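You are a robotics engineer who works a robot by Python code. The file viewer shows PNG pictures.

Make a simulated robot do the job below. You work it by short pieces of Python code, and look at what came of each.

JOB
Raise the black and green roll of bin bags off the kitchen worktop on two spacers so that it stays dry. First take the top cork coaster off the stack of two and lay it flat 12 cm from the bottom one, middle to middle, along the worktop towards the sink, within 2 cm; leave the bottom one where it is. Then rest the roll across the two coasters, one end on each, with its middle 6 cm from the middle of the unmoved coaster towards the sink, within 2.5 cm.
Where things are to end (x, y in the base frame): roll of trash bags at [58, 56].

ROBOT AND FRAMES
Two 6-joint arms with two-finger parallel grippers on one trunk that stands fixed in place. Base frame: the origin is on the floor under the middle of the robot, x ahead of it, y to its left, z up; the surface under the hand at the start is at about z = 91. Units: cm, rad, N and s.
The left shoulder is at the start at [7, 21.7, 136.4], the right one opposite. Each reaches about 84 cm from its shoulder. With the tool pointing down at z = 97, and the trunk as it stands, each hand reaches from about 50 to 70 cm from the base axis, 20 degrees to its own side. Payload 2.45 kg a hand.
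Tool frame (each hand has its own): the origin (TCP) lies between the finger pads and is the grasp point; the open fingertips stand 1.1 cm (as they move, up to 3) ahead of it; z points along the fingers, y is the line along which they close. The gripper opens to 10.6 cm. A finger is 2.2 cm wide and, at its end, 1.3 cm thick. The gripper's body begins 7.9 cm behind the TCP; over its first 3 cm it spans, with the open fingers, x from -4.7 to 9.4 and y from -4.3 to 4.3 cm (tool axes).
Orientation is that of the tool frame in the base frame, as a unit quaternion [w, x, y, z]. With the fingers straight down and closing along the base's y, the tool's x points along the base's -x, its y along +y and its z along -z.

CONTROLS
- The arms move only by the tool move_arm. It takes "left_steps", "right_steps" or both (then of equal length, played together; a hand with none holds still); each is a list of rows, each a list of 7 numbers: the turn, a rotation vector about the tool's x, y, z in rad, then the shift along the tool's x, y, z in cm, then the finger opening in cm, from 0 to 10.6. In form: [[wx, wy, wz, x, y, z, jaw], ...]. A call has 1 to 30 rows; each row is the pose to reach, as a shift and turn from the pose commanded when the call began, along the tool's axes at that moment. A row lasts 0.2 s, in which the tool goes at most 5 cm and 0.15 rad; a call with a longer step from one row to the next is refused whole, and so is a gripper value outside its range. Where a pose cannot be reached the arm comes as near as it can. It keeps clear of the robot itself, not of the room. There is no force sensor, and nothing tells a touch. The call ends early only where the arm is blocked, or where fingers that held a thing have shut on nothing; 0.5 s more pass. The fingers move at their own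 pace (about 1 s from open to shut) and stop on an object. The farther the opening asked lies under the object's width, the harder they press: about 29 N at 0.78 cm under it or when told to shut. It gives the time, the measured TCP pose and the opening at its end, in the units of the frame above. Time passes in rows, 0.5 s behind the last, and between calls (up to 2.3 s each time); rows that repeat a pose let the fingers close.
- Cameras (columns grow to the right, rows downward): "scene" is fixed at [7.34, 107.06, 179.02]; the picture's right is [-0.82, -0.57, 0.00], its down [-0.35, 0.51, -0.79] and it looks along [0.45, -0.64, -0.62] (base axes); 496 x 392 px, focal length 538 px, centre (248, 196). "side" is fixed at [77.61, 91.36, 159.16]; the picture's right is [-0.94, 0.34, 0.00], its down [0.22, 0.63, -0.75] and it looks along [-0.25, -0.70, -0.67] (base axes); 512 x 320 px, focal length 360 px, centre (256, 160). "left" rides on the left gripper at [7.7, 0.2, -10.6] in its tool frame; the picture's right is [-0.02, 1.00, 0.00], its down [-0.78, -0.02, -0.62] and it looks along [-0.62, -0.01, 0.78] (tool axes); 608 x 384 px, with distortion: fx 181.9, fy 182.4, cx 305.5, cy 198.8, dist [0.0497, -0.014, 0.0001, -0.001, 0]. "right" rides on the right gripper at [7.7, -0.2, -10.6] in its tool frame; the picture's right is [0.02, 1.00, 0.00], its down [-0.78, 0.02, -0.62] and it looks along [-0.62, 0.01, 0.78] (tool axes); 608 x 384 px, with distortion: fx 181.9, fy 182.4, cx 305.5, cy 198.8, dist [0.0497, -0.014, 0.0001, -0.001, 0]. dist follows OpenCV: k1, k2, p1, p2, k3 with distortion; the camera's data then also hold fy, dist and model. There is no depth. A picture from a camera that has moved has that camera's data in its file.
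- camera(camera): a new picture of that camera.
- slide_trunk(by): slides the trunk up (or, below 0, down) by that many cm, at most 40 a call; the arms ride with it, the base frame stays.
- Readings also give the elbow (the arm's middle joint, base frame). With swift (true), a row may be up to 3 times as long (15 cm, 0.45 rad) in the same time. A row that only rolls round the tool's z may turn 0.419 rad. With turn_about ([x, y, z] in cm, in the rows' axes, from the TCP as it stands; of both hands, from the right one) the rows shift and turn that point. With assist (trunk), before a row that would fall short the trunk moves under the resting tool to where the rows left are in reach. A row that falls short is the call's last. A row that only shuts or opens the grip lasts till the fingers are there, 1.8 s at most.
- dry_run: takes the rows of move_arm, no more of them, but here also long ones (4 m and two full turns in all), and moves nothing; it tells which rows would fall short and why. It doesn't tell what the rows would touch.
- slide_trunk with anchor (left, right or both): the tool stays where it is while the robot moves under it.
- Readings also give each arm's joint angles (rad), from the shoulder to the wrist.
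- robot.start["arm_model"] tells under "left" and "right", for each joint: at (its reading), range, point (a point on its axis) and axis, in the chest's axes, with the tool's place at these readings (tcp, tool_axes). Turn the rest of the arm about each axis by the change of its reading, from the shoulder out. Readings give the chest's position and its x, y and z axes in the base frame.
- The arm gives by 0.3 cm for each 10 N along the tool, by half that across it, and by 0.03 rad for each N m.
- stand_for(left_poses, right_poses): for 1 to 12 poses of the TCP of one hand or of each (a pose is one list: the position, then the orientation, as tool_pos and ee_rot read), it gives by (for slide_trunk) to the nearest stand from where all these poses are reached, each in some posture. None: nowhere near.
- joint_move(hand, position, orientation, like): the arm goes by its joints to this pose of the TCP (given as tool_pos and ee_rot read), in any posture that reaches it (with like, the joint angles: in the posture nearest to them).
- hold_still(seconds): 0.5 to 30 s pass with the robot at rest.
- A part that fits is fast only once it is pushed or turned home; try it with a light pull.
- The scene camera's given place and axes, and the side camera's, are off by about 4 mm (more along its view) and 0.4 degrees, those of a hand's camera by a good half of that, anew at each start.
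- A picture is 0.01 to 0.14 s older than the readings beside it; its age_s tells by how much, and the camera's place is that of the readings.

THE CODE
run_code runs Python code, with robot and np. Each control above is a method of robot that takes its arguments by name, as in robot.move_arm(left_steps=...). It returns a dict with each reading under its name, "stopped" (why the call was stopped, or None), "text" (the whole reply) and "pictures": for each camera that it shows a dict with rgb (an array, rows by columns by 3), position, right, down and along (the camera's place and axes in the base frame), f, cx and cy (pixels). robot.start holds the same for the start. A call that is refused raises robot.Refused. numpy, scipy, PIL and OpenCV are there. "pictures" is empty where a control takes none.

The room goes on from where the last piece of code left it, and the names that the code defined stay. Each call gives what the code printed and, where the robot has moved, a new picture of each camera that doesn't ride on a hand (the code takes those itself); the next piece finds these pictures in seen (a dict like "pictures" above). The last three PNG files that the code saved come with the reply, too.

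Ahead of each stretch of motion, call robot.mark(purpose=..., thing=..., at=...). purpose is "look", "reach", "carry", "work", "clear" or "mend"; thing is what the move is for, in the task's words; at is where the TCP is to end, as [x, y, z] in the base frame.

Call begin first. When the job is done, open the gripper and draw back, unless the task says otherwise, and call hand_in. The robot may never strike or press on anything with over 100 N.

Request:
begin()

```text
The code runs in /workdir/runs/start0.
time: 0.0
left_tool_pos: [64.09, 21.64, 104.33]
left_ee_rot: [-0.002, 0.002, 1.0, 0.0]
left_finger_gap: 10.63
left_joint angles: [0.885, 0.0, 0.0, 0.981, -0.002, -1.862, -0.002]
left_elbow: [31.91, 21.87, 119.86]
right_tool_pos: [64.27, -21.67, 102.48]
right_ee_rot: [-0.001, 0.0, 1.0, 0.0]
right_finger_gap: 10.57
right_joint angles: [0.871, 0.0, 0.0, 0.948, 0.0, -1.817, 0.0]
right_elbow: [31.76, -21.72, 119.39]
trunk travel left (down, up): [-83.7, 10.3]
chest position: [0.54, 0.06, 136.3]
chest axes: [[1.0, 0.0, -0.0042], [0.0, 1.0, 0.0], [0.0042, 0.0, 1.0]]
at 0 s; pictures: scene, side
```

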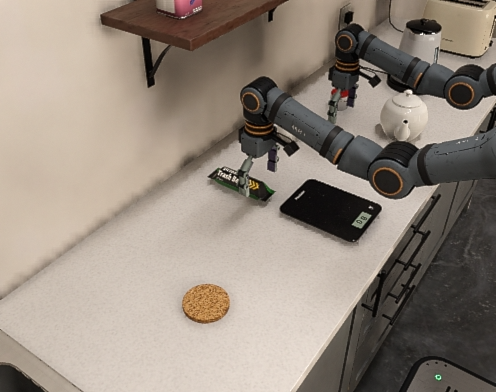

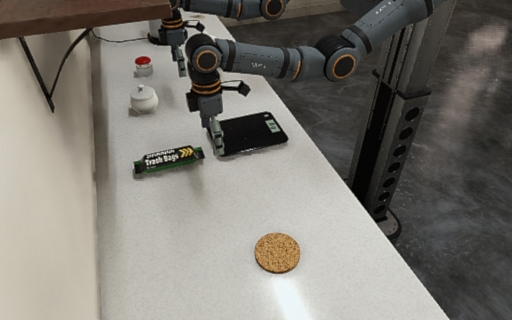

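```python
from PIL import Image
import cv2
print(robot.start.keys())
print(robot.start['text'])
print(robot.start['arm_model'])
P={}
for c in ['scene','side','left','right']:
    r=robot.camera(camera=c)
    P[c]=r['pictures'][c]
    print(c,{k:(v if k!='rgb' else v.shape) for k,v in P[c].items()})
def save(p,name,box=None,s=3):
    im=Image.fromarray(p['rgb'])
    if box: im=im.crop(box)
    im=im.resize((im.width*s,im.height*s),Image.BICUBIC)
    im.save(name)
save(P['scene'],'a.png',None,3)
save(P['side'],'b.png',None,3)
save(P['left'],'c.png',None,2)
```

```text
dict_keys(['stopped', 'text', 'time', 'left_tool_pos', 'left_ee_rot', 'left_finger_gap', 'left_joint angles', 'left_elbow', 'right_tool_pos', 'right_ee_rot', 'right_finger_gap', 'right_joint angles', 'right_elbow', 'trunk travel left (down, up)', 'chest position', 'chest axes', 'pictures', 'arm_model'])
time: 0.0
left_tool_pos: [64.09, 21.64, 104.33]
left_ee_rot: [-0.002, 0.002, 1.0, 0.0]
left_finger_gap: 10.63
left_joint angles: [0.885, 0.0, 0.0, 0.981, -0.002, -1.862, -0.002]
left_elbow: [31.91, 21.87, 119.86]
right_tool_pos: [64.27, -21.67, 102.48]
right_ee_rot: [-0.001, 0.0, 1.0, 0.0]
right_finger_gap: 10.57
right_joint angles: [0.871, 0.0, 0.0, 0.948, 0.0, -1.817, 0.0]
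right_elbow: [31.76, -21.72, 119.39]
trunk travel left (down, up): [-83.7, 10.3]
chest position: [0.54, 0.06, 136.3]
chest axes: [[1.0, 0.0, -0.0042], [0.0, 1.0, 0.0], [0.0042, 0.0, 1.0]]
{'left': {'at': [0.88453, -0.00052, 0.0, 0.98053, -0.00105, -1.86192, -0.00105], 'range': [[-1.15192, 2.96706], [-0.40143, 2.56563], [0.0, 0.0], [0.03491, 2.51327], [-2.86234, 2.86234], [-2.00713, 0.95993], [-3.00197, 3.00197]], 'point': [[6.43, 14.76, 0.07], [6.43, 21.66, 0.07], [13.36, 21.66, -5.56], [31.4, 21.65, -16.39], [42.13, 21.65, -16.19], [63.08, 21.64, -9.75], [63.12, 21.64, -15.25]], 'axis': [[0.0, -1.0, 0.0], [0.6305, 0.0, 0.7762], [0.0, 0.0, 0.0], [-0.0004, -1.0, 0.0003], [-0.9558, 0.0003, -0.2939], [-0.0001, -1.0, -0.0007], [-0.0072, -0.0007, 1.0]], 'slides': [False, False, False, False, False, False, False], 'tcp': [63.24, 21.65, -31.45], 'tool_axes': [[-1.0, 0.0011, -0.0072], [0.0011, 1.0, 0.0007], [0.0072, 0.0007, -1.0]]}, 'right': {'at': [0.87144, 0.0, 0.0, 0.94771, 0.0, -1.81619, 0.0], 'range': [[-1.15192, 2.96706], [-0.40143, 2.56563], [0.0, 0.0], [0.03491, 2.51327], [-2.86234, 2.86234], [-2.00713, 0.95993], [-3.00197, 3.00197]], 'point': [[6.43, -14.77, 0.07], [6.43, -21.67, 0.07], [13.29, -21.67, -5.65], [31.18, -21.67, -16.72], [41.91, -21.67, -17.01], [63.13, -21.67, -11.53], [63.17, -21.67, -17.03]], 'axis': [[0.0, -1.0, 0.0], [-0.6405, 0.0, -0.7679], [0.0, 0.0, 0.0], [0.0, -1.0, 0.0], [0.9683, 0.0, 0.2499], [0.0, -1.0, 0.0], [0.0072, 0.0, -1.0]], 'slides': [False, False, False, False, False, False, False], 'tcp': [63.29, -21.67, -33.23], 'tool_axes': [[-1.0, 0.0001, -0.0072], [0.0001, 1.0, 0.0], [0.0072, 0.0, -1.0]]}}
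scene {'position': array([  7.34, 107.06, 179.02]), 'right': array([-0.8203, -0.5719,  0.    ]), 'down': array([-0.3539,  0.5076, -0.7855]), 'along': array([ 0.4492, -0.6444, -0.6188]), 'f': 538.5, 'cx': 248.0, 'cy': 196.0, 'age_s': 0.079, 'rgb': (392, 496, 3)}
side {'position': array([ 77.61,  91.36, 159.16]), 'right': array([-0.9414,  0.3372,  0.    ]), 'down': array([ 0.2247,  0.6274, -0.7456]), 'along': array([-0.2514, -0.7019, -0.6664]), 'f': 359.8, 'cx': 256.0, 'cy': 160.0, 'age_s': 0.071, 'rgb': (320, 512, 3)}
left {'position': array([ 56.4 ,  21.98, 114.86]), 'right': array([2.120e-02, 9.997e-01, 5.000e-04]), 'down': array([ 0.7839, -0.0169,  0.6206]), 'along': array([ 0.6206, -0.0128, -0.7841]), 'f': 181.9, 'cx': 305.5, 'cy': 198.8, 'fy': 182.4, 'dist': array([ 0.0497, -0.014 ,  0.0001, -0.001 ,  0.    ]), 'model': 'radial', 'age_s': 0.044, 'rgb': (384, 608, 3)}
right {'position': array([ 56.53, -21.71, 113.14]), 'right': array([-0.0198,  0.9998, -0.001 ]), 'down': array([0.7843, 0.0162, 0.6201]), 'along': array([ 0.6201,  0.0114, -0.7845]), 'f': 181.9, 'cx': 305.5, 'cy': 198.8, 'fy': 182.4, 'dist': array([ 0.0497, -0.014 ,  0.0001, -0.001 ,  0.    ]), 'model': 'radial', 'age_s': 0.054, 'rgb': (384, 608, 3)}
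at 0 s; pictures: a.png, b.png, c.png
```

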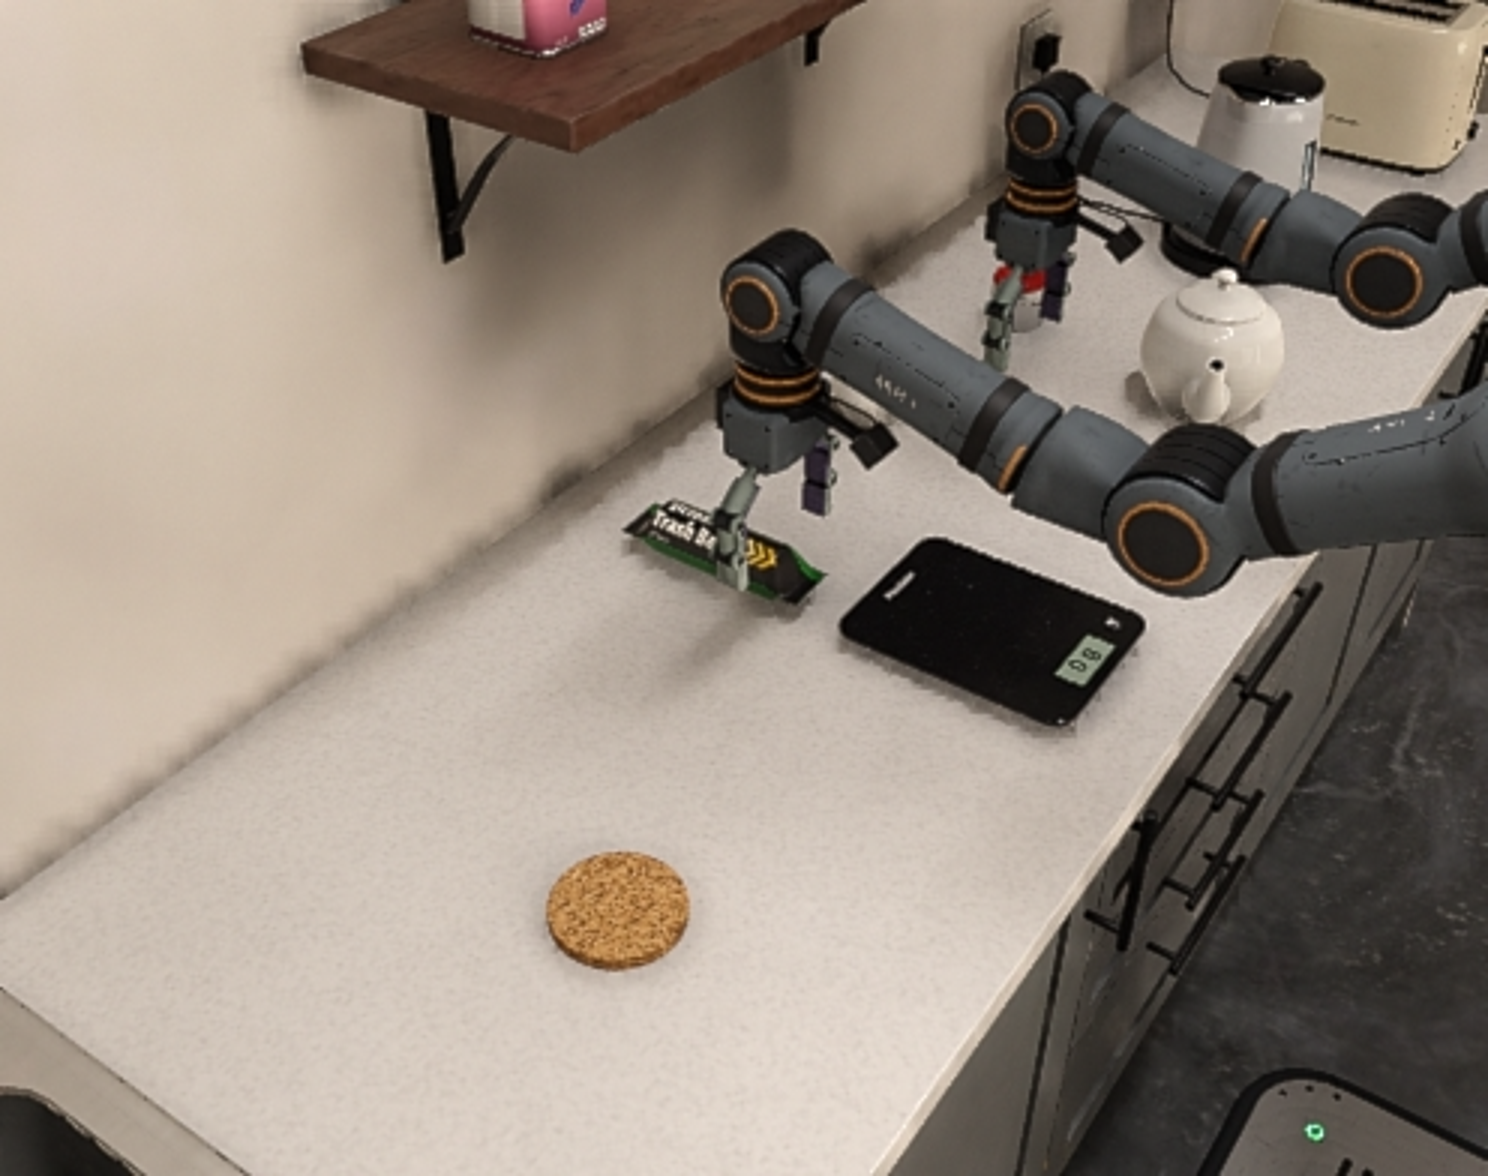

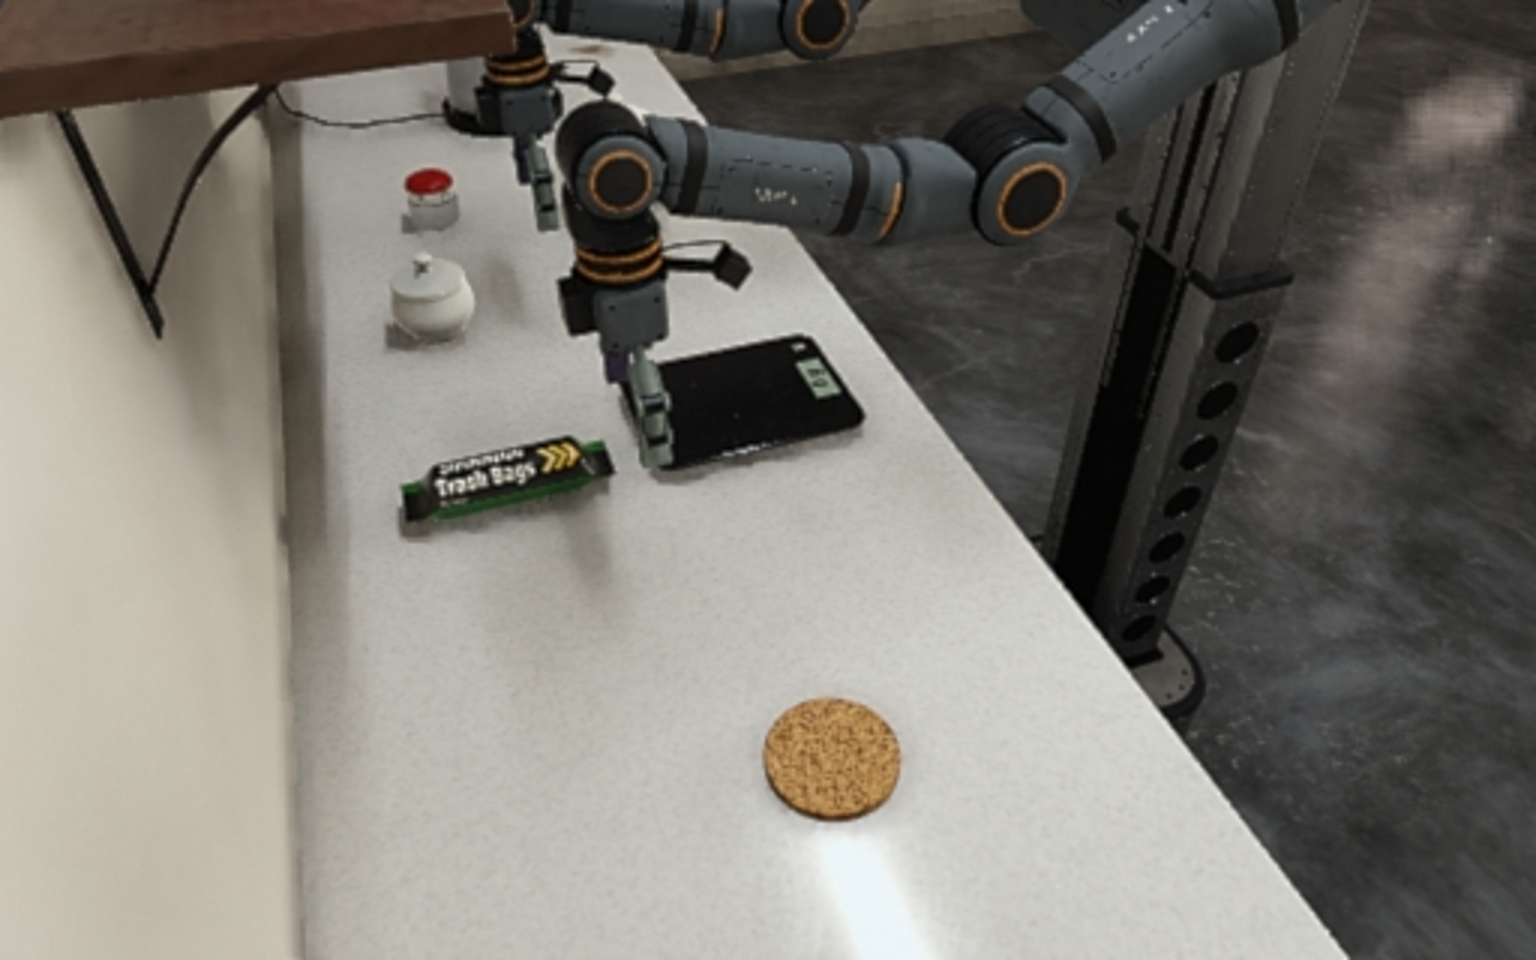

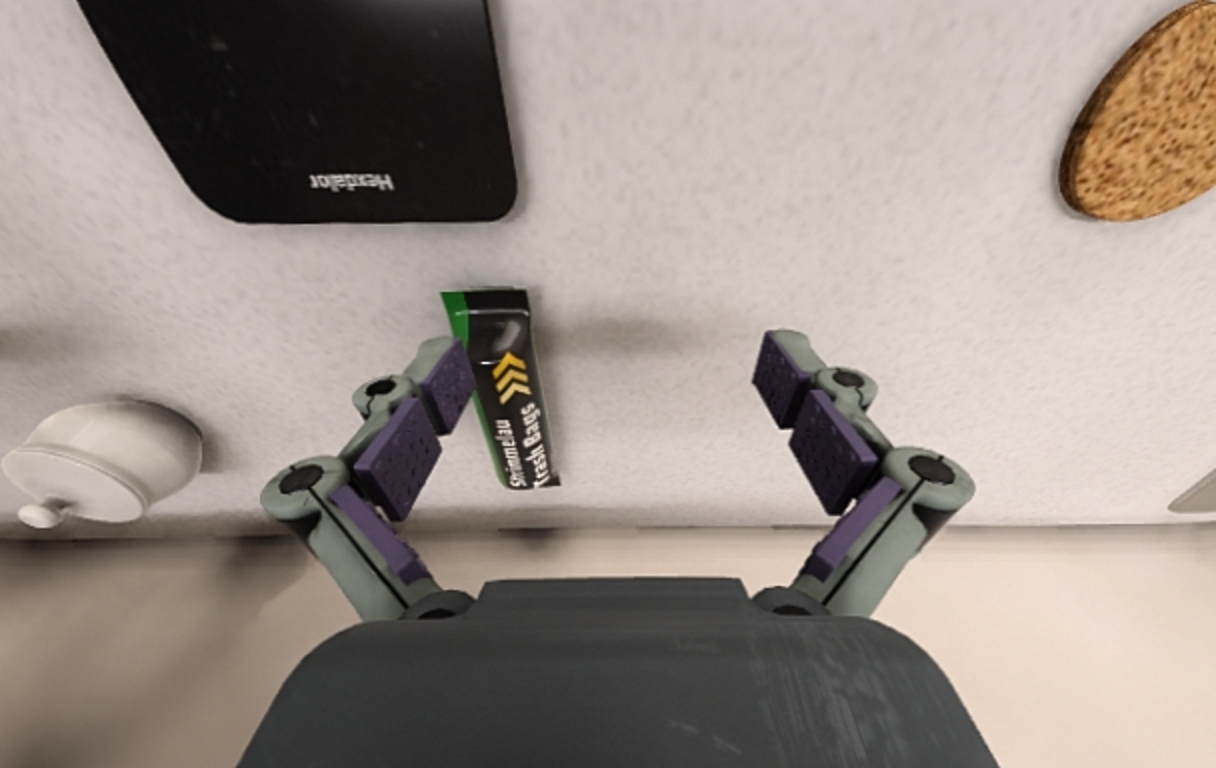

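```python
def ray(p,u,v):
    if 'dist' in p:
        K=np.array([[p['f'],0,p['cx']],[0,p['fy'],p['cy']],[0,0,1]])
        x,y=cv2.undistortPointsIter(np.array([[[u,v]]],float),K,np.array(p['dist'],float),None,None,(3,100,1e-9))[0,0]
    else:
        x=(u-p['cx'])/p['f'];y=(v-p['cy'])/p['f']
    d=p['along']+x*p['right']+y*p['down']
    return np.array(p['position'],float),d/np.linalg.norm(d)
def onz(p,u,v,z):
    o,d=ray(p,u,v); return o+d*(z-o[2])/d[2]
def proj(p,X):
    X=np.atleast_2d(np.array(X,float))-p['position']
    x=X@p['right']/(X@p['along']);y=X@p['down']/(X@p['along'])
    if 'dist' in p:
        k1,k2,p1,p2,k3=p['dist'];r2=x*x+y*y;g=1+k1*r2+k2*r2**2+k3*r2**3
        x,y=x*g+2*p1*x*y+p2*(r2+2*x*x),y*g+p1*(r2+2*y*y)+2*p2*x*y
    return np.stack([p['cx']+p['f']*x,p['cy']+p.get('fy',p['f'])*y],1)
def tri(obs):
    A=np.zeros((3,3));b=np.zeros(3)
    rs=[ray(*o) for o in obs]
    for o,d in rs:
        M=np.eye(3)-np.outer(d,d);A+=M;b+=M@o
    X=np.linalg.solve(A,b)
    return X,[np.linalg.norm(np.cross(X-o,d)) for o,d in rs]
def crop(p,box,s):
    im=Image.fromarray(p['rgb']).crop(box)
    return im.resize((im.width*s,im.height*s),Image.BICUBIC)
def sheet(ims,name):
    W=sum(i.width for i in ims);H=max(i.height for i in ims)
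    o=Image.new('RGB',(W,H));x=0
    for i in ims:o.paste(i,(x,0));x+=i.width
    o.save(name)
sheet([crop(P['scene'],(175,275,235,330),10),crop(P['side'],(248,225,308,280),10)],'a.png')
sheet([crop(P['scene'],(200,155,280,210),10),crop(P['side'],(128,135,208,185),10)],'b.png')
sheet([crop(P['left'],(518,0,608,120),7),crop(P['left'],(205,135,295,255),7)],'c.png')
print(tri([(P['scene'],206,302),(P['side'],277.5,252)]))
for z in (91,92,93): print(onz(P['scene'],206,302,z),onz(P['side'],277.5,252,z))
```

```text
(array([57.77201257, 50.11486926, 91.12883332]), [np.float64(0.11705737050773524), np.float64(0.11705737050772533)])
[57.81486707 50.17086046 91.        ] [57.7120165  49.89959139 91.        ]
[57.24141937 50.81718107 92.        ] [58.00394701 50.50787204 92.        ]
[56.66797166 51.46350167 93.        ] [58.29587752 51.11615268 93.        ]
at 0 s; pictures: a.png, b.png, c.png
```

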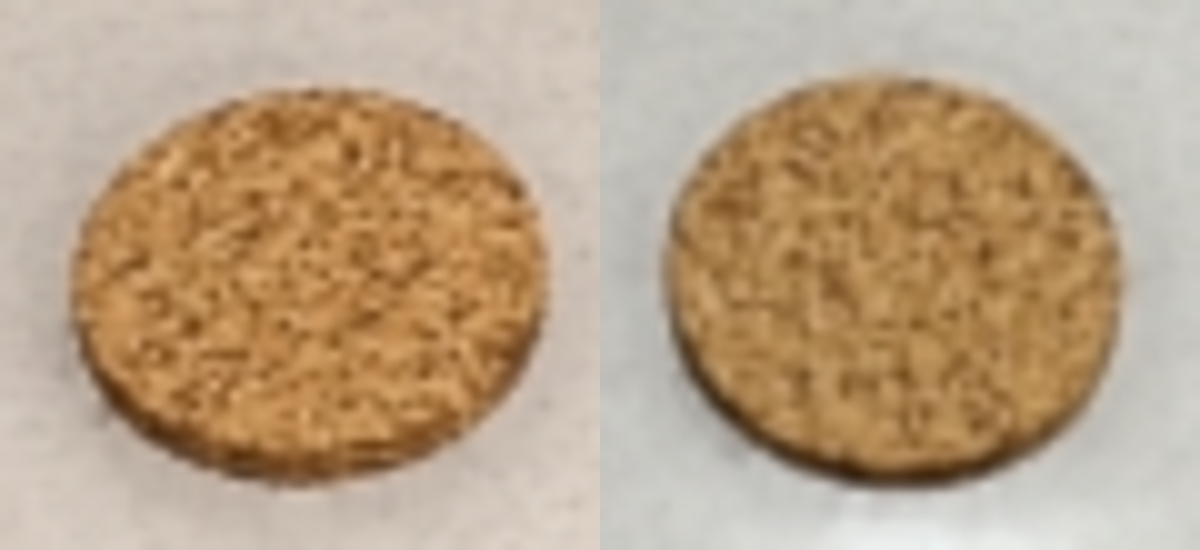

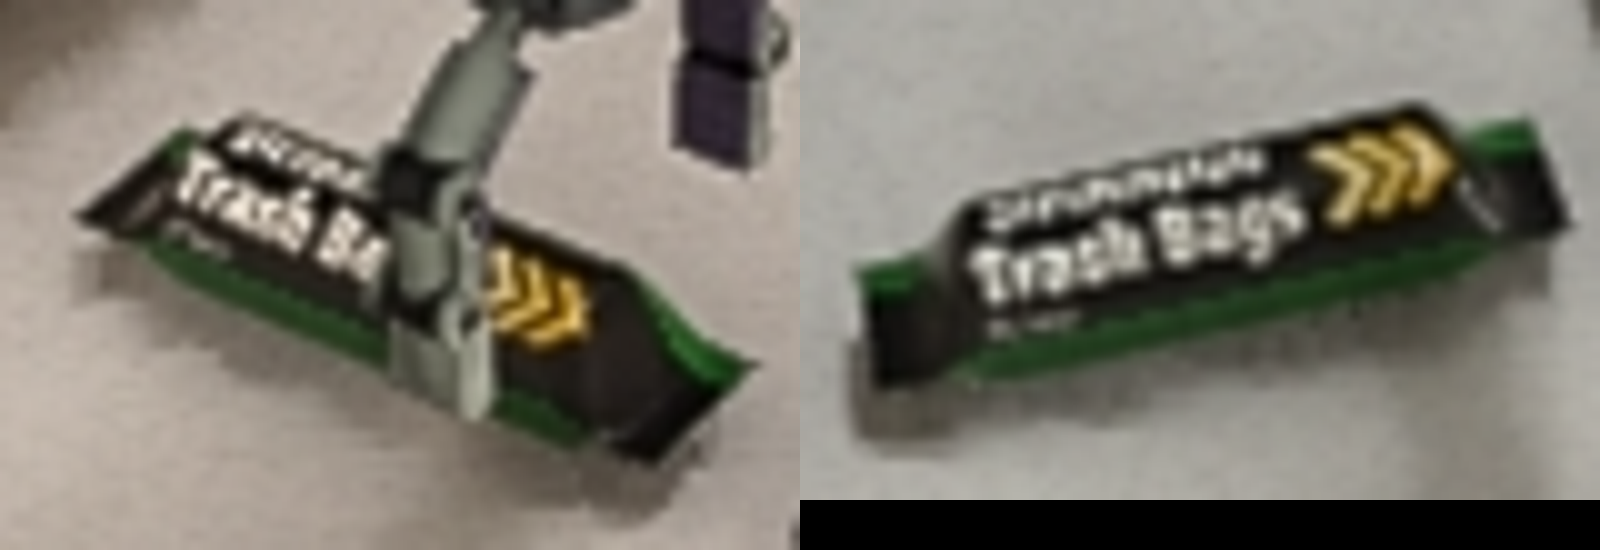

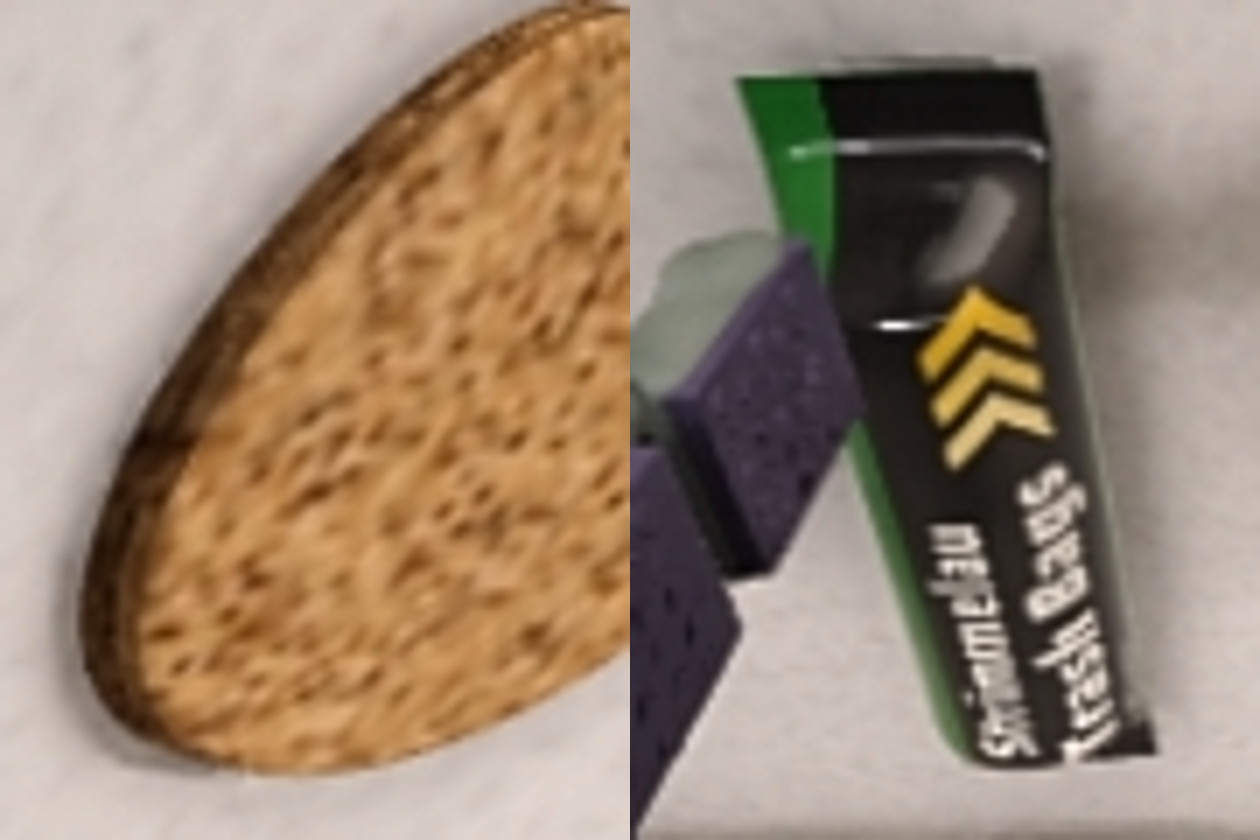

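```python
from scipy.optimize import least_squares
from scipy.spatial.transform import Rotation as R
from scipy import ndimage as ndi
def corkness(p):
    a=p['rgb'].astype(float)
    return a
def outline(p,seed,n=90,rmax=120,up=1):
    # radial edge search using blue channel (cork low blue, worktop high blue)
    a=p['rgb'].astype(float)
    sat=(a[...,0]-a[...,2])/(a[...,0]+10)
    m=ndi.binary_fill_holes(ndi.binary_closing(sat>0.27,iterations=1))
    lab,_=ndi.label(m);m=lab==lab[int(seed[1]),int(seed[0])]
    cs,_=cv2.findContours(m.astype(np.uint8),cv2.RETR_EXTERNAL,cv2.CHAIN_APPROX_NONE)
    c=max(cs,key=len)[:,0,:].astype(float)
    cs_=np.stack([ndi.gaussian_filter1d(c[:,i],4,mode='wrap') for i in range(2)],1)
    t=np.roll(cs_,-1,0)-np.roll(cs_,1,0);nr=np.stack([t[:,1],-t[:,0]],1);nr/=np.linalg.norm(nr,axis=1)[:,None]
    if np.mean(np.sum(nr*(cs_-cs_.mean(0)),1))<0:nr=-nr
    out=[]
    s=np.arange(-3,5.01,0.1)
    H,W=m.shape
    for q,n_ in zip(cs_[::2],nr[::2]):
        if q[0]<6 or q[1]<6 or q[0]>W-7 or q[1]>H-7: continue
        pts=q+s[:,None]*n_
        b=ndi.map_coordinates(a[...,2],[pts[:,1],pts[:,0]],order=1)
        th=(b[-15:].mean()+np.percentile(b,15))/2
        k=np.where(b<th)[0]
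        if len(k)==0:continue
        out.append(pts[k[-1]]+0.05*n_)
    return np.array(out)
O={'scene':outline(P['scene'],(206,302)),'side':outline(P['side'],(277,252)),'left':outline(P['left'],(575,60))}
th=np.linspace(0,2*np.pi,180,endpoint=False)
def sil(p,cx,cy,r,z0,h):
    pts=np.concatenate([np.stack([cx+r*np.cos(th),cy+r*np.sin(th),np.full_like(th,z)],1) for z in (z0,z0+h)])
    return cv2.convexHull(proj(p,pts).astype(np.float32))
def res(p,o,*a,off=0.5):
    hl=sil(p,*a)
    return np.array([cv2.pointPolygonTest(hl,(float(q[0]+off),float(q[1]+off)),True) for q in o])
for c in O:
  for z0 in (90.5,91):
    f=least_squares(lambda x:res(P[c],O[c],x[0],x[1],x[2],z0,x[3]),[57.7,50.2,4.8,1.2],diff_step=1e-3,loss='soft_l1',f_scale=.3)
    print(c,z0,f.x.round(2),np.std(f.fun).round(2))
f=least_squares(lambda x:np.concatenate([res(P[c],O[c],*x) for c in O]),[57.7,50.2,4.8,91,1.2],diff_step=1e-3,loss='soft_l1',f_scale=.3)
print(f.x,np.std(f.fun))
# roll corners
sc=lambda x,y:(P['scene'],200+x/10,155+y/10)
sd=lambda x,y:(P['side'],128+(x-800)/10,135+y/10)
lf=lambda x,y:(P['left'],205+(x-630)/7,135+y/7)
print(tri([sc(757,362),sd(1530,120),lf(737,77)]))
print(tri([sc(655,465),sd(1572,227),lf(1037,70)]))
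print(tri([sc(75,215),sd(872,392),lf(1158,753)]))
print(tri([sc(180,128),sd(857,267)]))
print('arrow tip',tri([sc(592,310),sd(1452,160),lf(975,288)]))
save(P['right'],'a.png',None,2)
```

```text
scene 90.5 [57.66 50.39  4.99  0.91] 0.17
scene 91 [57.37 50.71  4.96  0.91] 0.17
side 90.5 [57.79 49.96  5.05  0.84] 0.12
side 91 [57.93 50.26  5.01  0.83] 0.12
left 90.5 [57.51 51.33  5.15  0.99] 0.28
left 91 [57.49 50.72  5.05  0.97] 0.28
[57.5201815  50.65583006  5.00199813 91.01745852  0.97064239] 1.0158340936688324
(array([65.47949091, 10.92962709, 92.52575485]), [np.float64(0.16799582273803476), np.float64(0.3072547317177326), np.float64(0.14481121968621627)])
(array([65.34797601, 16.25248245, 92.70985004]), [np.float64(0.2751148060184548), np.float64(0.46202880251558726), np.float64(0.25189230780550276)])
(array([84.32179316, 16.39618842, 92.7961995 ]), [np.float64(0.3784921949470809), np.float64(0.3914260696844399), np.float64(0.23898516288592672)])
(array([84.4919996 , 10.8623286 , 92.48089308]), [np.float64(0.3045986342982042), np.float64(0.30459863429822454)])
arrow tip (array([68.24435331, 15.09926066, 95.37293771]), [np.float64(0.25628766210099685), np.float64(0.2803230256549855), np.float64(0.2921917733979983)])
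at 0 s; pictures: a.png
```

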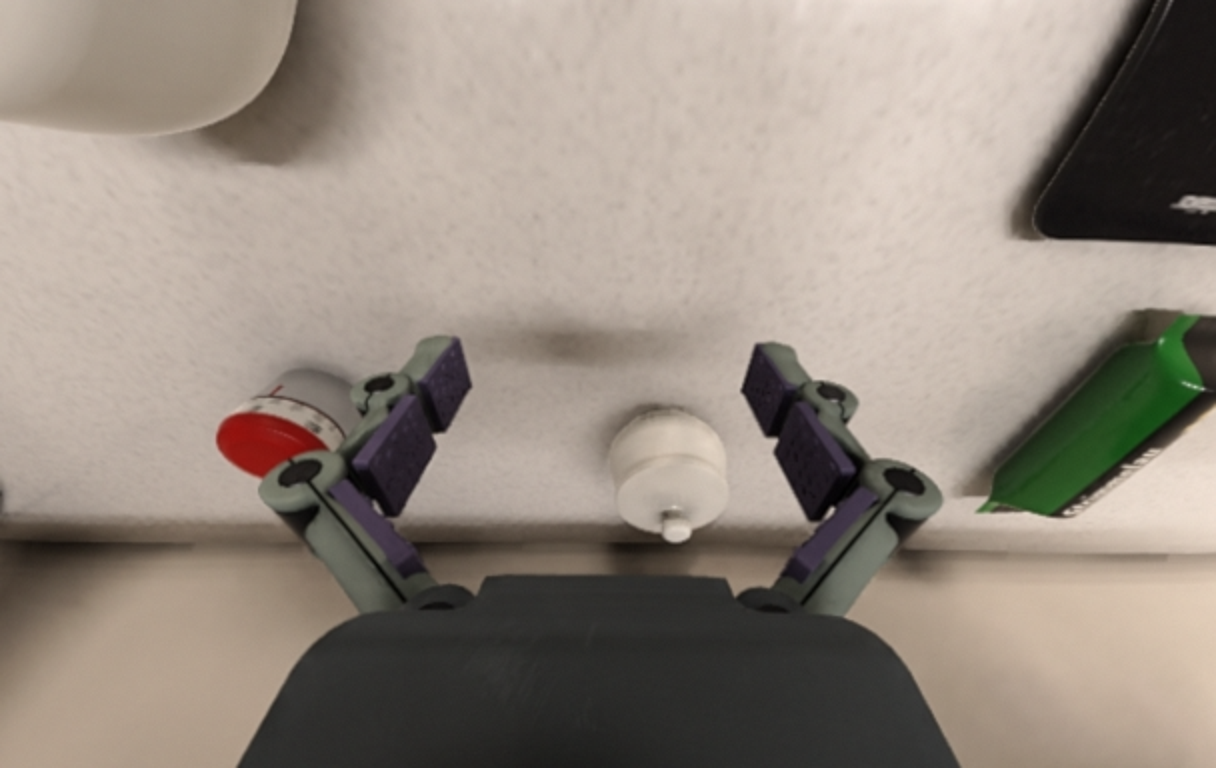

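```python
R0=R.from_matrix(np.diag([-1.,1,-1]))
def ori(yaw,tilt):
    return R.from_euler('z',yaw,degrees=True)*R.from_euler('y',-tilt,degrees=True)*R0
def q(r):
    x,y,z,w=r.as_quat();return [float(w),float(x),float(y),float(z)]
def rq(a): return R.from_quat([a[1],a[2],a[3],a[0]])
print(ori(0,20).as_matrix().round(2))
for t in (0,6,8,10,12,14,16,20,24):
    r=robot.stand_for(left_poses=[[57.5,50.6,92.9]+q(ori(37,t)),[57.5,62.6,92.4]+q(ori(37,t)),[57.5,62.6,95]+q(ori(37,t))])
    print(t,r['text'])
for t in (15,20,24,28,32):
    r=robot.stand_for(left_poses=[[74.5,13.6,94.6]+q(ori(0,t)),[57.6,56.2,95.1]+q(ori(90,t))])
    print('roll',t,r['text'])
print('shelf corner',tri([(P['scene'],577/3,152/3),(P['side'],516/3,52/3)]))
print('wall', onz(P['side'],300/3,800/3,91),onz(P['side'],285/3,400/3,91))
print('edge', onz(P['side'],1345/3,955/3,91),onz(P['side'],790/3,230/3,91),onz(P['scene'],880/3,1170/3,91),onz(P['scene'],1300/3,570/3,91))
print('teapot base', onz(P['scene'],1205/3,400/3,91))
for z in (103,105,107):print(onz(P['scene'],1226/3,272/3,z))
print('scale',[onz(P['scene'],u/3,v/3,92.7).round(1) for u,v in [(838,630),(930,535),(1148,618),(1060,728)]])
sheet([crop(P['left'],(120,155,260,320),5),crop(P['left'],(360,155,500,320),5)],'a.png')
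sheet([crop(P['scene'],(225,120,305,205),9),crop(P['side'],(180,75,260,160),9)],'b.png')
```

```text
[[-0.94  0.    0.34]
 [ 0.    1.    0.  ]
 [-0.34  0.   -0.94]]
0 by: None
6 by: None
8 by: None
10 by: None
12 by: None
14 by: None
16 by: -20.0
20 by: -20.0
24 by: -20.0
roll 15 by: None
roll 20 by: None
roll 24 by: None
roll 28 by: -20.0
roll 32 by: -20.0
shelf corner (array([ 70.83950418,  34.16554178, 138.27196423]), [np.float64(0.2763108755533567), np.float64(0.27631087555335004)])
wall [94.76683707 40.50723528 91.        ] [94.69577311 -8.93688706 91.        ]
edge [32.66726957 74.53058589 91.        ] [ 33.06886438 -24.6541988   91.        ] [32.00003573 57.3122     91.        ] [ 31.98711188 -15.13162559  91.        ]
teapot base [ 50.11635255 -37.58487481  91.        ]
[ 52.0676611  -42.36782521 103.        ]
[ 50.89092705 -38.43654857 105.        ]
[ 49.71419301 -34.50527193 107.        ]
scale [array([60.3, 17.3, 92.7]), array([60.7,  1.3, 92.7]), array([39.7,  1. , 92.7]), array([39.8, 17.5, 92.7])]
at 0 s; pictures: scene, side, a.png, b.png
```

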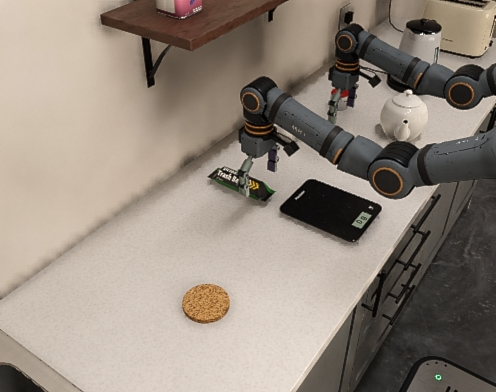

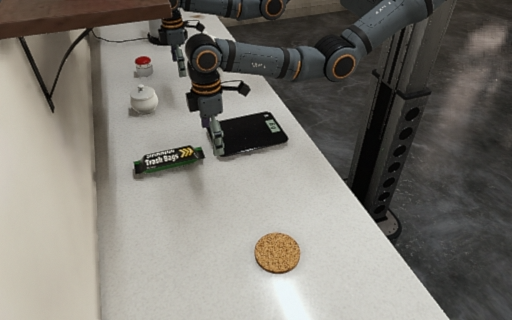

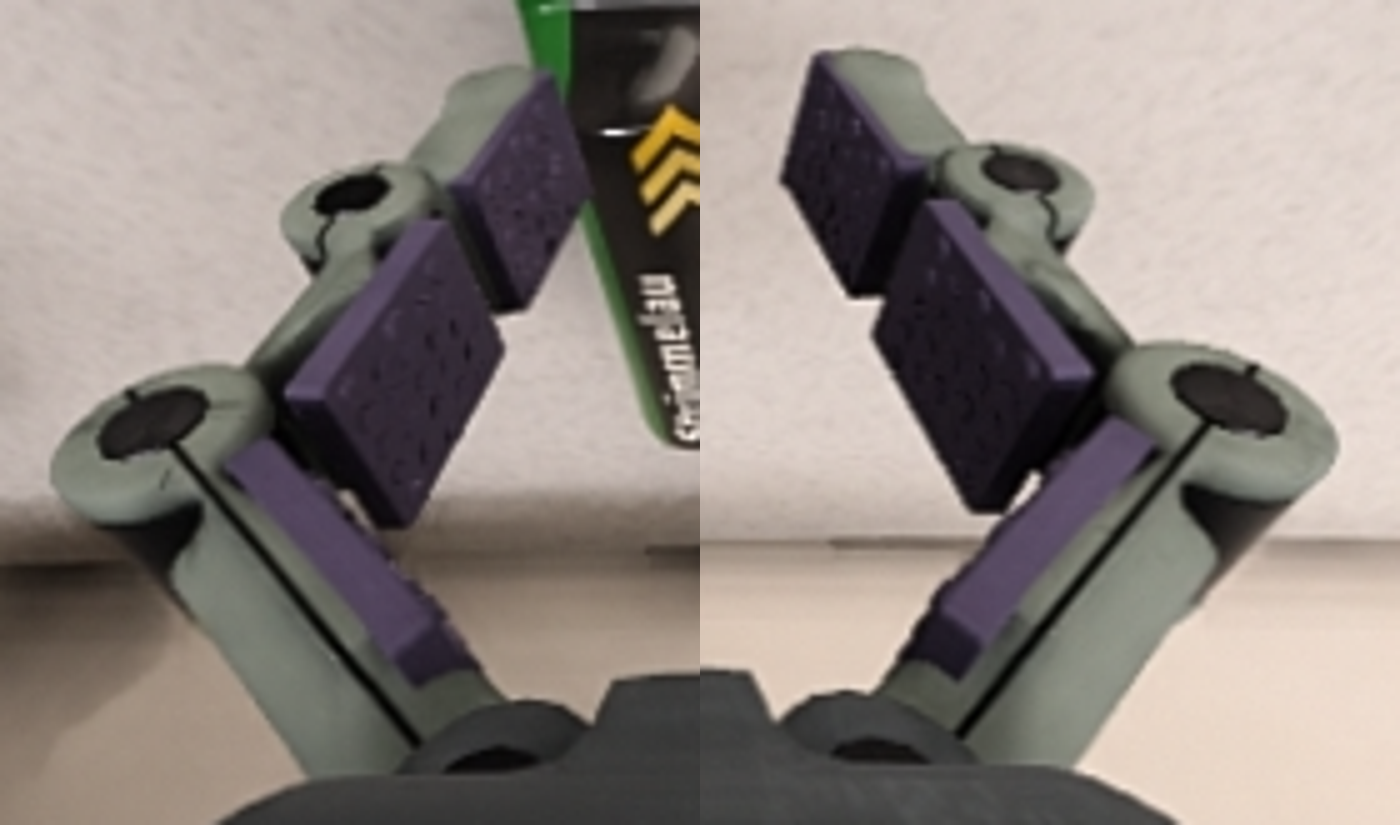

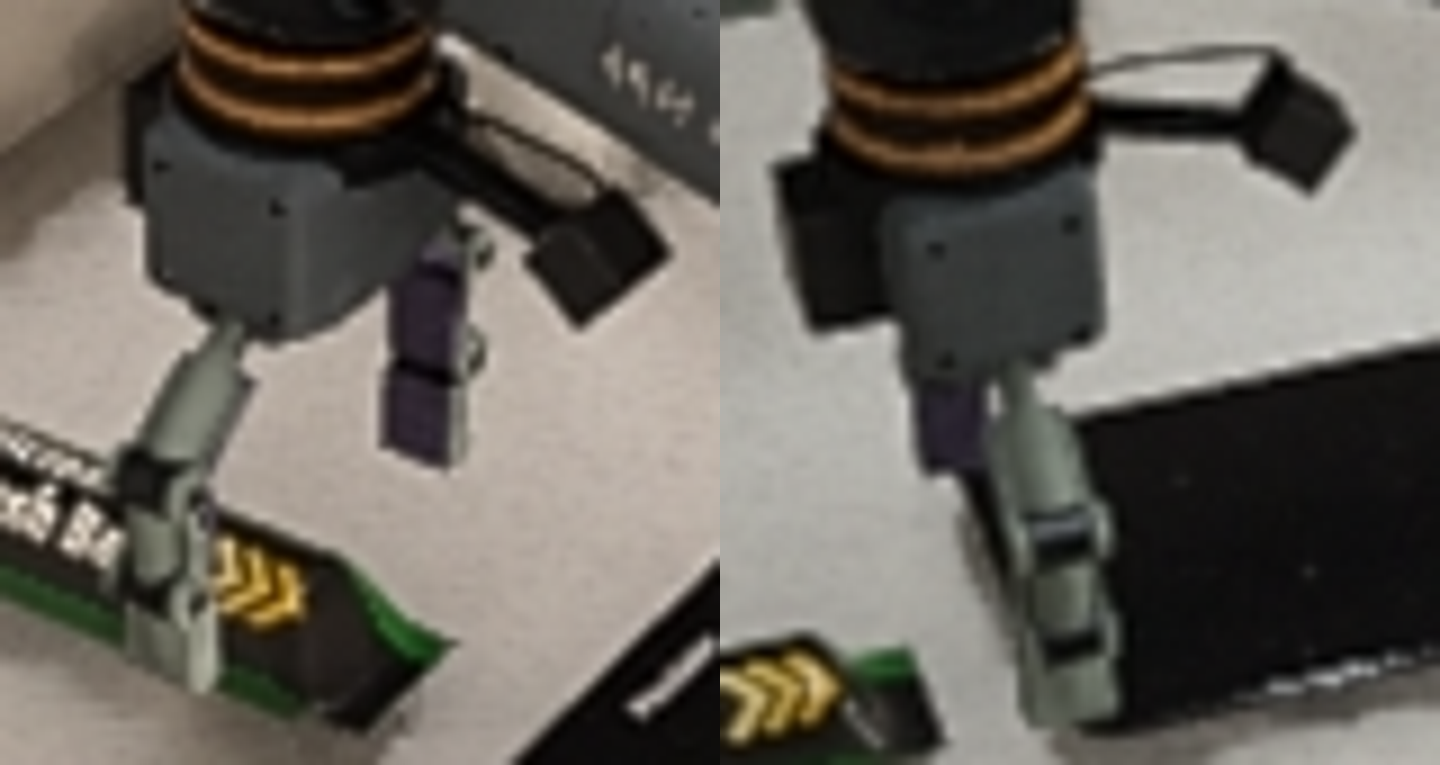

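```python
S=robot.camera(camera='left'); print(S['text'])
def totool(p,pos,rot):
    d=dict(p);M=rot.as_matrix().T
    d['position']=M@(p['position']-np.array(pos))
    for k in('right','down','along'):d[k]=M@p[k]
    return d
st=robot.start
CT=totool(P['left'],st['left_tool_pos'],rq(st['left_ee_rot']))
print({k:CT[k] for k in('position','right','down','along')})
def onax(p,u,v,ax,val):
    o,d=ray(p,u,v); return o+d*(val-o[ax])/d[ax]
A=lambda x,y:(120+x/5,155+y/5)
B=lambda x,y:(360+(x-700)/5,155+y/5)
for n,a,b,x in [('mid',A(152,420),B(1228,398),1.15),('dist',A(352,193),B(1022,172),1.15),('base',A(500,772),B(870,762),1.15),('tipnear',A(553,73),B(815,55),1.1),('tipfar',A(590,190),B(782,178),-1.1),('basenear',A(470,190),B(897,168),1.1),('basefar',A(523,308),B(848,292),-1.1)]:
    print(n,onax(CT,*a,0,x).round(2),onax(CT,*b,0,x).round(2))
def rel(pos0,rot0,pos,rot,jaw):
    return [*map(float,(rot0.inv()*rot).as_rotvec()),*map(float,rot0.inv().apply(np.array(pos,float)-pos0)),float(jaw)]
p0=np.array(st['left_tool_pos']);r0=rq(st['left_ee_rot'])
for t in (0,10,16,20,24,28):
    print(t,robot.dry_run(left_steps=[rel(p0,r0,[57.5,50.6,93],ori(37,t),10.6),rel(p0,r0,[57.5,62.6,92.5],ori(37,t),10.6)])['text'])
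for t in (20,25,30,35,40):
    print('roll',t,robot.dry_run(left_steps=[rel(p0,r0,[74,13.6,94.6],ori(0,t),10.6)])['text'])
```

```text
taken
{'position': array([  7.73335661,   0.30915329, -10.49915329]), 'right': array([-1.71988928e-02,  9.99776798e-01, -5.76797786e-04]), 'down': array([-0.78147268, -0.01376925, -0.62373075]), 'along': array([-0.62377764, -0.01031124,  0.78161124])}
mid [ 1.15 -6.81 -5.  ] [ 1.15  7.36 -4.96]
dist [ 1.15 -6.71 -1.6 ] [ 1.15  7.32 -1.51]
base [ 1.15 -2.6  -7.98] [ 1.15  3.08 -7.97]
tipnear [ 1.1  -5.28  1.35] [1.1  5.9  1.54]
tipfar [-1.1  -5.32  1.45] [-1.1   5.91  1.5 ]
basenear [ 1.1  -5.38 -1.5 ] [ 1.1   5.95 -1.32]
basefar [-1.1  -5.46 -1.28] [-1.1   6.   -1.18]
0 left hand would fall short: row 2 (row 2: the arm is stretched; short by 11.1 cm and 0.0 rad; no clear posture reaches the last pose from here; with assist the robot looks for a place from which the rows are in reach)
10 left hand would fall short: row 2 (row 2: the arm is stretched; short by 4.8 cm and 0.0 rad; the last pose is in reach with the trunk moved by -10.0 cm; with assist the robot looks for a place from which the rows are in reach)
16 left hand would fall short: row 2 (row 2: the arm is stretched; short by 1.4 cm and 0.0 rad; the last pose is in reach with the trunk moved by -5.0 cm; with assist the robot looks for a place from which the rows are in reach)
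20 every row is in reach
24 every row is in reach
28 every row is in reach
roll 20 left hand would fall short: row 1 (row 1: the arm is stretched; short by 2.7 cm and 0.052 rad; the last pose is in reach with the trunk moved by -5.0 cm; with assist the robot looks for a place from which the rows are in reach)
roll 25 every row is in reach
roll 30 every row is in reach
roll 35 every row is in reach
roll 40 every row is in reach
at 0 s; pictures: scene, side
```

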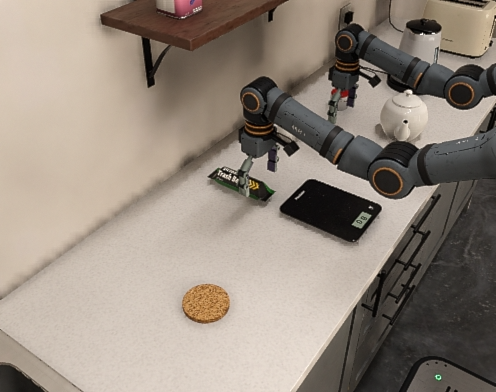

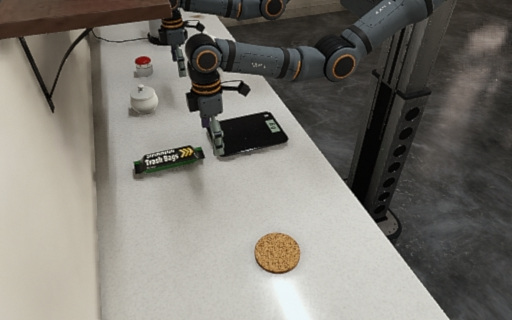

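```python
from scipy.spatial.transform import Slerp
from scipy.interpolate import CubicSpline, PchipInterpolator
cmd={'p':p0.copy(),'r':r0,'j':10.6}
def ease(n):
    s=np.arange(1,n+1)/n
    return 0.5-0.5*np.cos(np.pi*s)
def play(poses,dry=False):
    rows=[rel(cmd['p'],cmd['r'],p,r,j) for p,r,j in poses]
    if dry: return robot.dry_run(left_steps=rows)['text']
    out=robot.move_arm(left_steps=rows)
    cmd.update(p=np.array(poses[-1][0],float),r=poses[-1][1],j=poses[-1][2])
    print(out['stopped']);print(out['text']);print('cmd',cmd['p'].round(2),np.round(q(cmd['r']),4))
    return out
def line(p,r,j,n,frm=None):
    a,ra,ja=frm or (cmd['p'],cmd['r'],cmd['j'])
    a=np.array(a,float);sl=Slerp([0,1],R.concatenate([ra,r]))
    return [(a+(np.array(p,float)-a)*s,sl(min(s,1)),ja+(j-ja)*s) for s in ease(n)]
def bez(ctrl,r,j,n,frm=None):
    from math import comb
    a,ra,ja=frm or (cmd['p'],cmd['r'],cmd['j'])
    C=np.array([a]+list(ctrl),float);k=len(C)-1;sl=Slerp([0,1],R.concatenate([ra,r]))
    return [(sum(comb(k,i)*s**i*(1-s)**(k-i)*C[i] for i in range(k+1)),sl(min(s,1)),ja+(j-ja)*s) for s in ease(n)]
def pic(c): return robot.camera(camera=c)['pictures'][c]
RC=ori(37,24)
path=bez([[58.5,46,104],[57.5,50.6,97.5]],RC,10.6,13)
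print(play(path,True))
robot.mark(purpose='reach',thing='top cork coaster',at=[57.5,50.6,93.3])
o1=play(path)
L1=pic('left');save(L1,'a.png',None,2)
```

```text
every row is in reach
None
time: 3.9
left_tool_pos: [57.24, 50.74, 97.67]
left_ee_rot: [0.2, -0.311, 0.927, 0.067]
left_finger_gap: 10.63
left_joint angles: [0.351, 0.632, 0.0, 1.342, 0.389, -1.36, 0.515]
left_elbow: [18.0, 39.32, 114.94]
right_tool_pos: [64.18, -21.58, 102.64]
right_ee_rot: [-0.001, 0.0, 1.0, -0.001]
right_finger_gap: 10.57
right_joint angles: [0.876, 0.0, 0.0, 0.939, 0.0, -1.813, 0.0]
right_elbow: [31.68, -21.93, 119.28]
left joints allow a turn about the tool's z of: [3.491, -2.443]
trunk travel left (down, up): [-83.7, 10.3]
chest position: [0.48, 0.17, 136.46]
chest axes: [[1.0, 0.0, -0.0035], [0.0, 1.0, -0.001], [0.0035, 0.001, 1.0]]
cmd [57.5 50.6 97.5] [ 0.1972 -0.3104  0.9276  0.066 ]
at 4 s; pictures: scene, side, a.png
```

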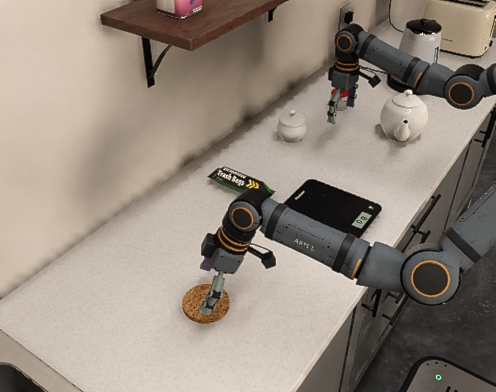

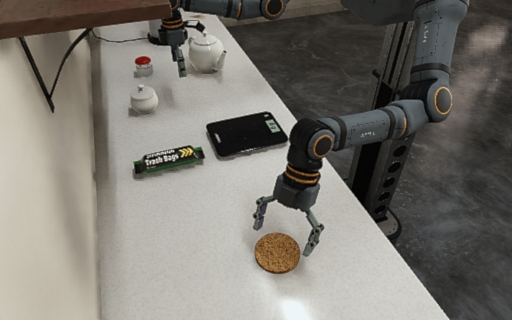

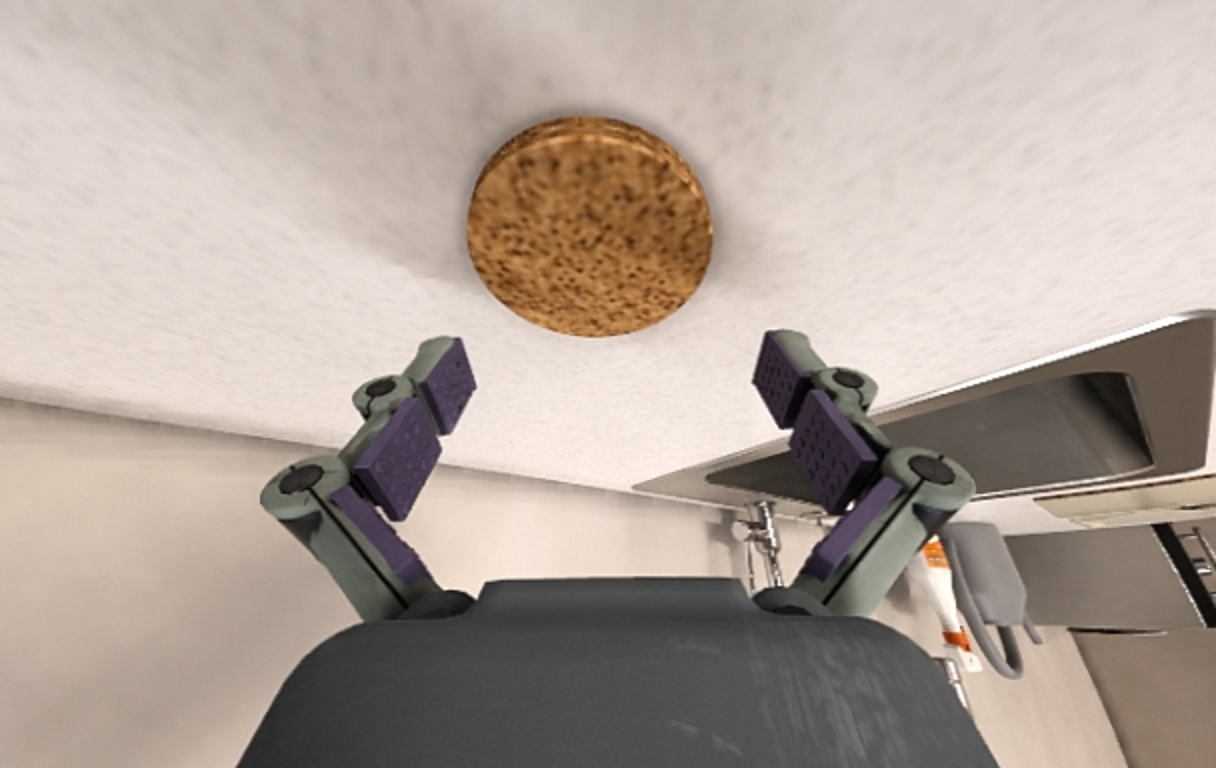

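```python
def avgpic(c,n=4):
    ps=[pic(c) for _ in range(n)];p=dict(ps[-1]);p['rgb']=np.mean([a['rgb'] for a in ps],0).round().astype(np.uint8);return p
L1=avgpic('left');S1=avgpic('scene');D1=avgpic('side')
print({k:L1[k] for k in('position','right','down','along')})
C1=totool(L1,o1['left_tool_pos'],rq(o1['left_ee_rot']));print({k:C1[k].round(3) for k in('position','right','down','along')})
O1=outline(L1,(295,115))
for off in (0,0.5):
    f=least_squares(lambda x:res(L1,O1,x[0],x[1],5.0,x[2],x[3],off=off),[57.7,50.2,91,1.0],diff_step=1e-3,loss='soft_l1',f_scale=.3)
    print(f.x.round(3),np.std(f.fun))
crop(L1,(225,50,365,175),8).save('a.png')
sheet([crop(L1,(195,158,250,228),12),crop(L1,(365,158,420,228),12)],'b.png')
sheet([crop(S1,(175,245,245,330),10),crop(D1,(245,190,330,278),10)],'c.png')
```

```text
{'position': array([ 48.1 ,  44.13, 104.07]), 'right': array([-0.5879,  0.8089,  0.0082]), 'down': array([0.3746, 0.2632, 0.889 ]), 'along': array([ 0.7169,  0.5257, -0.4578])}
{'position': array([  7.636,   0.238, -10.48 ]), 'right': array([-0.021,  1.   ,  0.   ]), 'down': array([-0.783, -0.016, -0.621]), 'along': array([-0.621, -0.013,  0.784])}
[57.673 50.166 90.938  0.95 ] 0.20899796396215561
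[57.665 50.206 90.958  0.978] 0.20147672766581473
at 4 s; pictures: a.png, b.png, c.png
```

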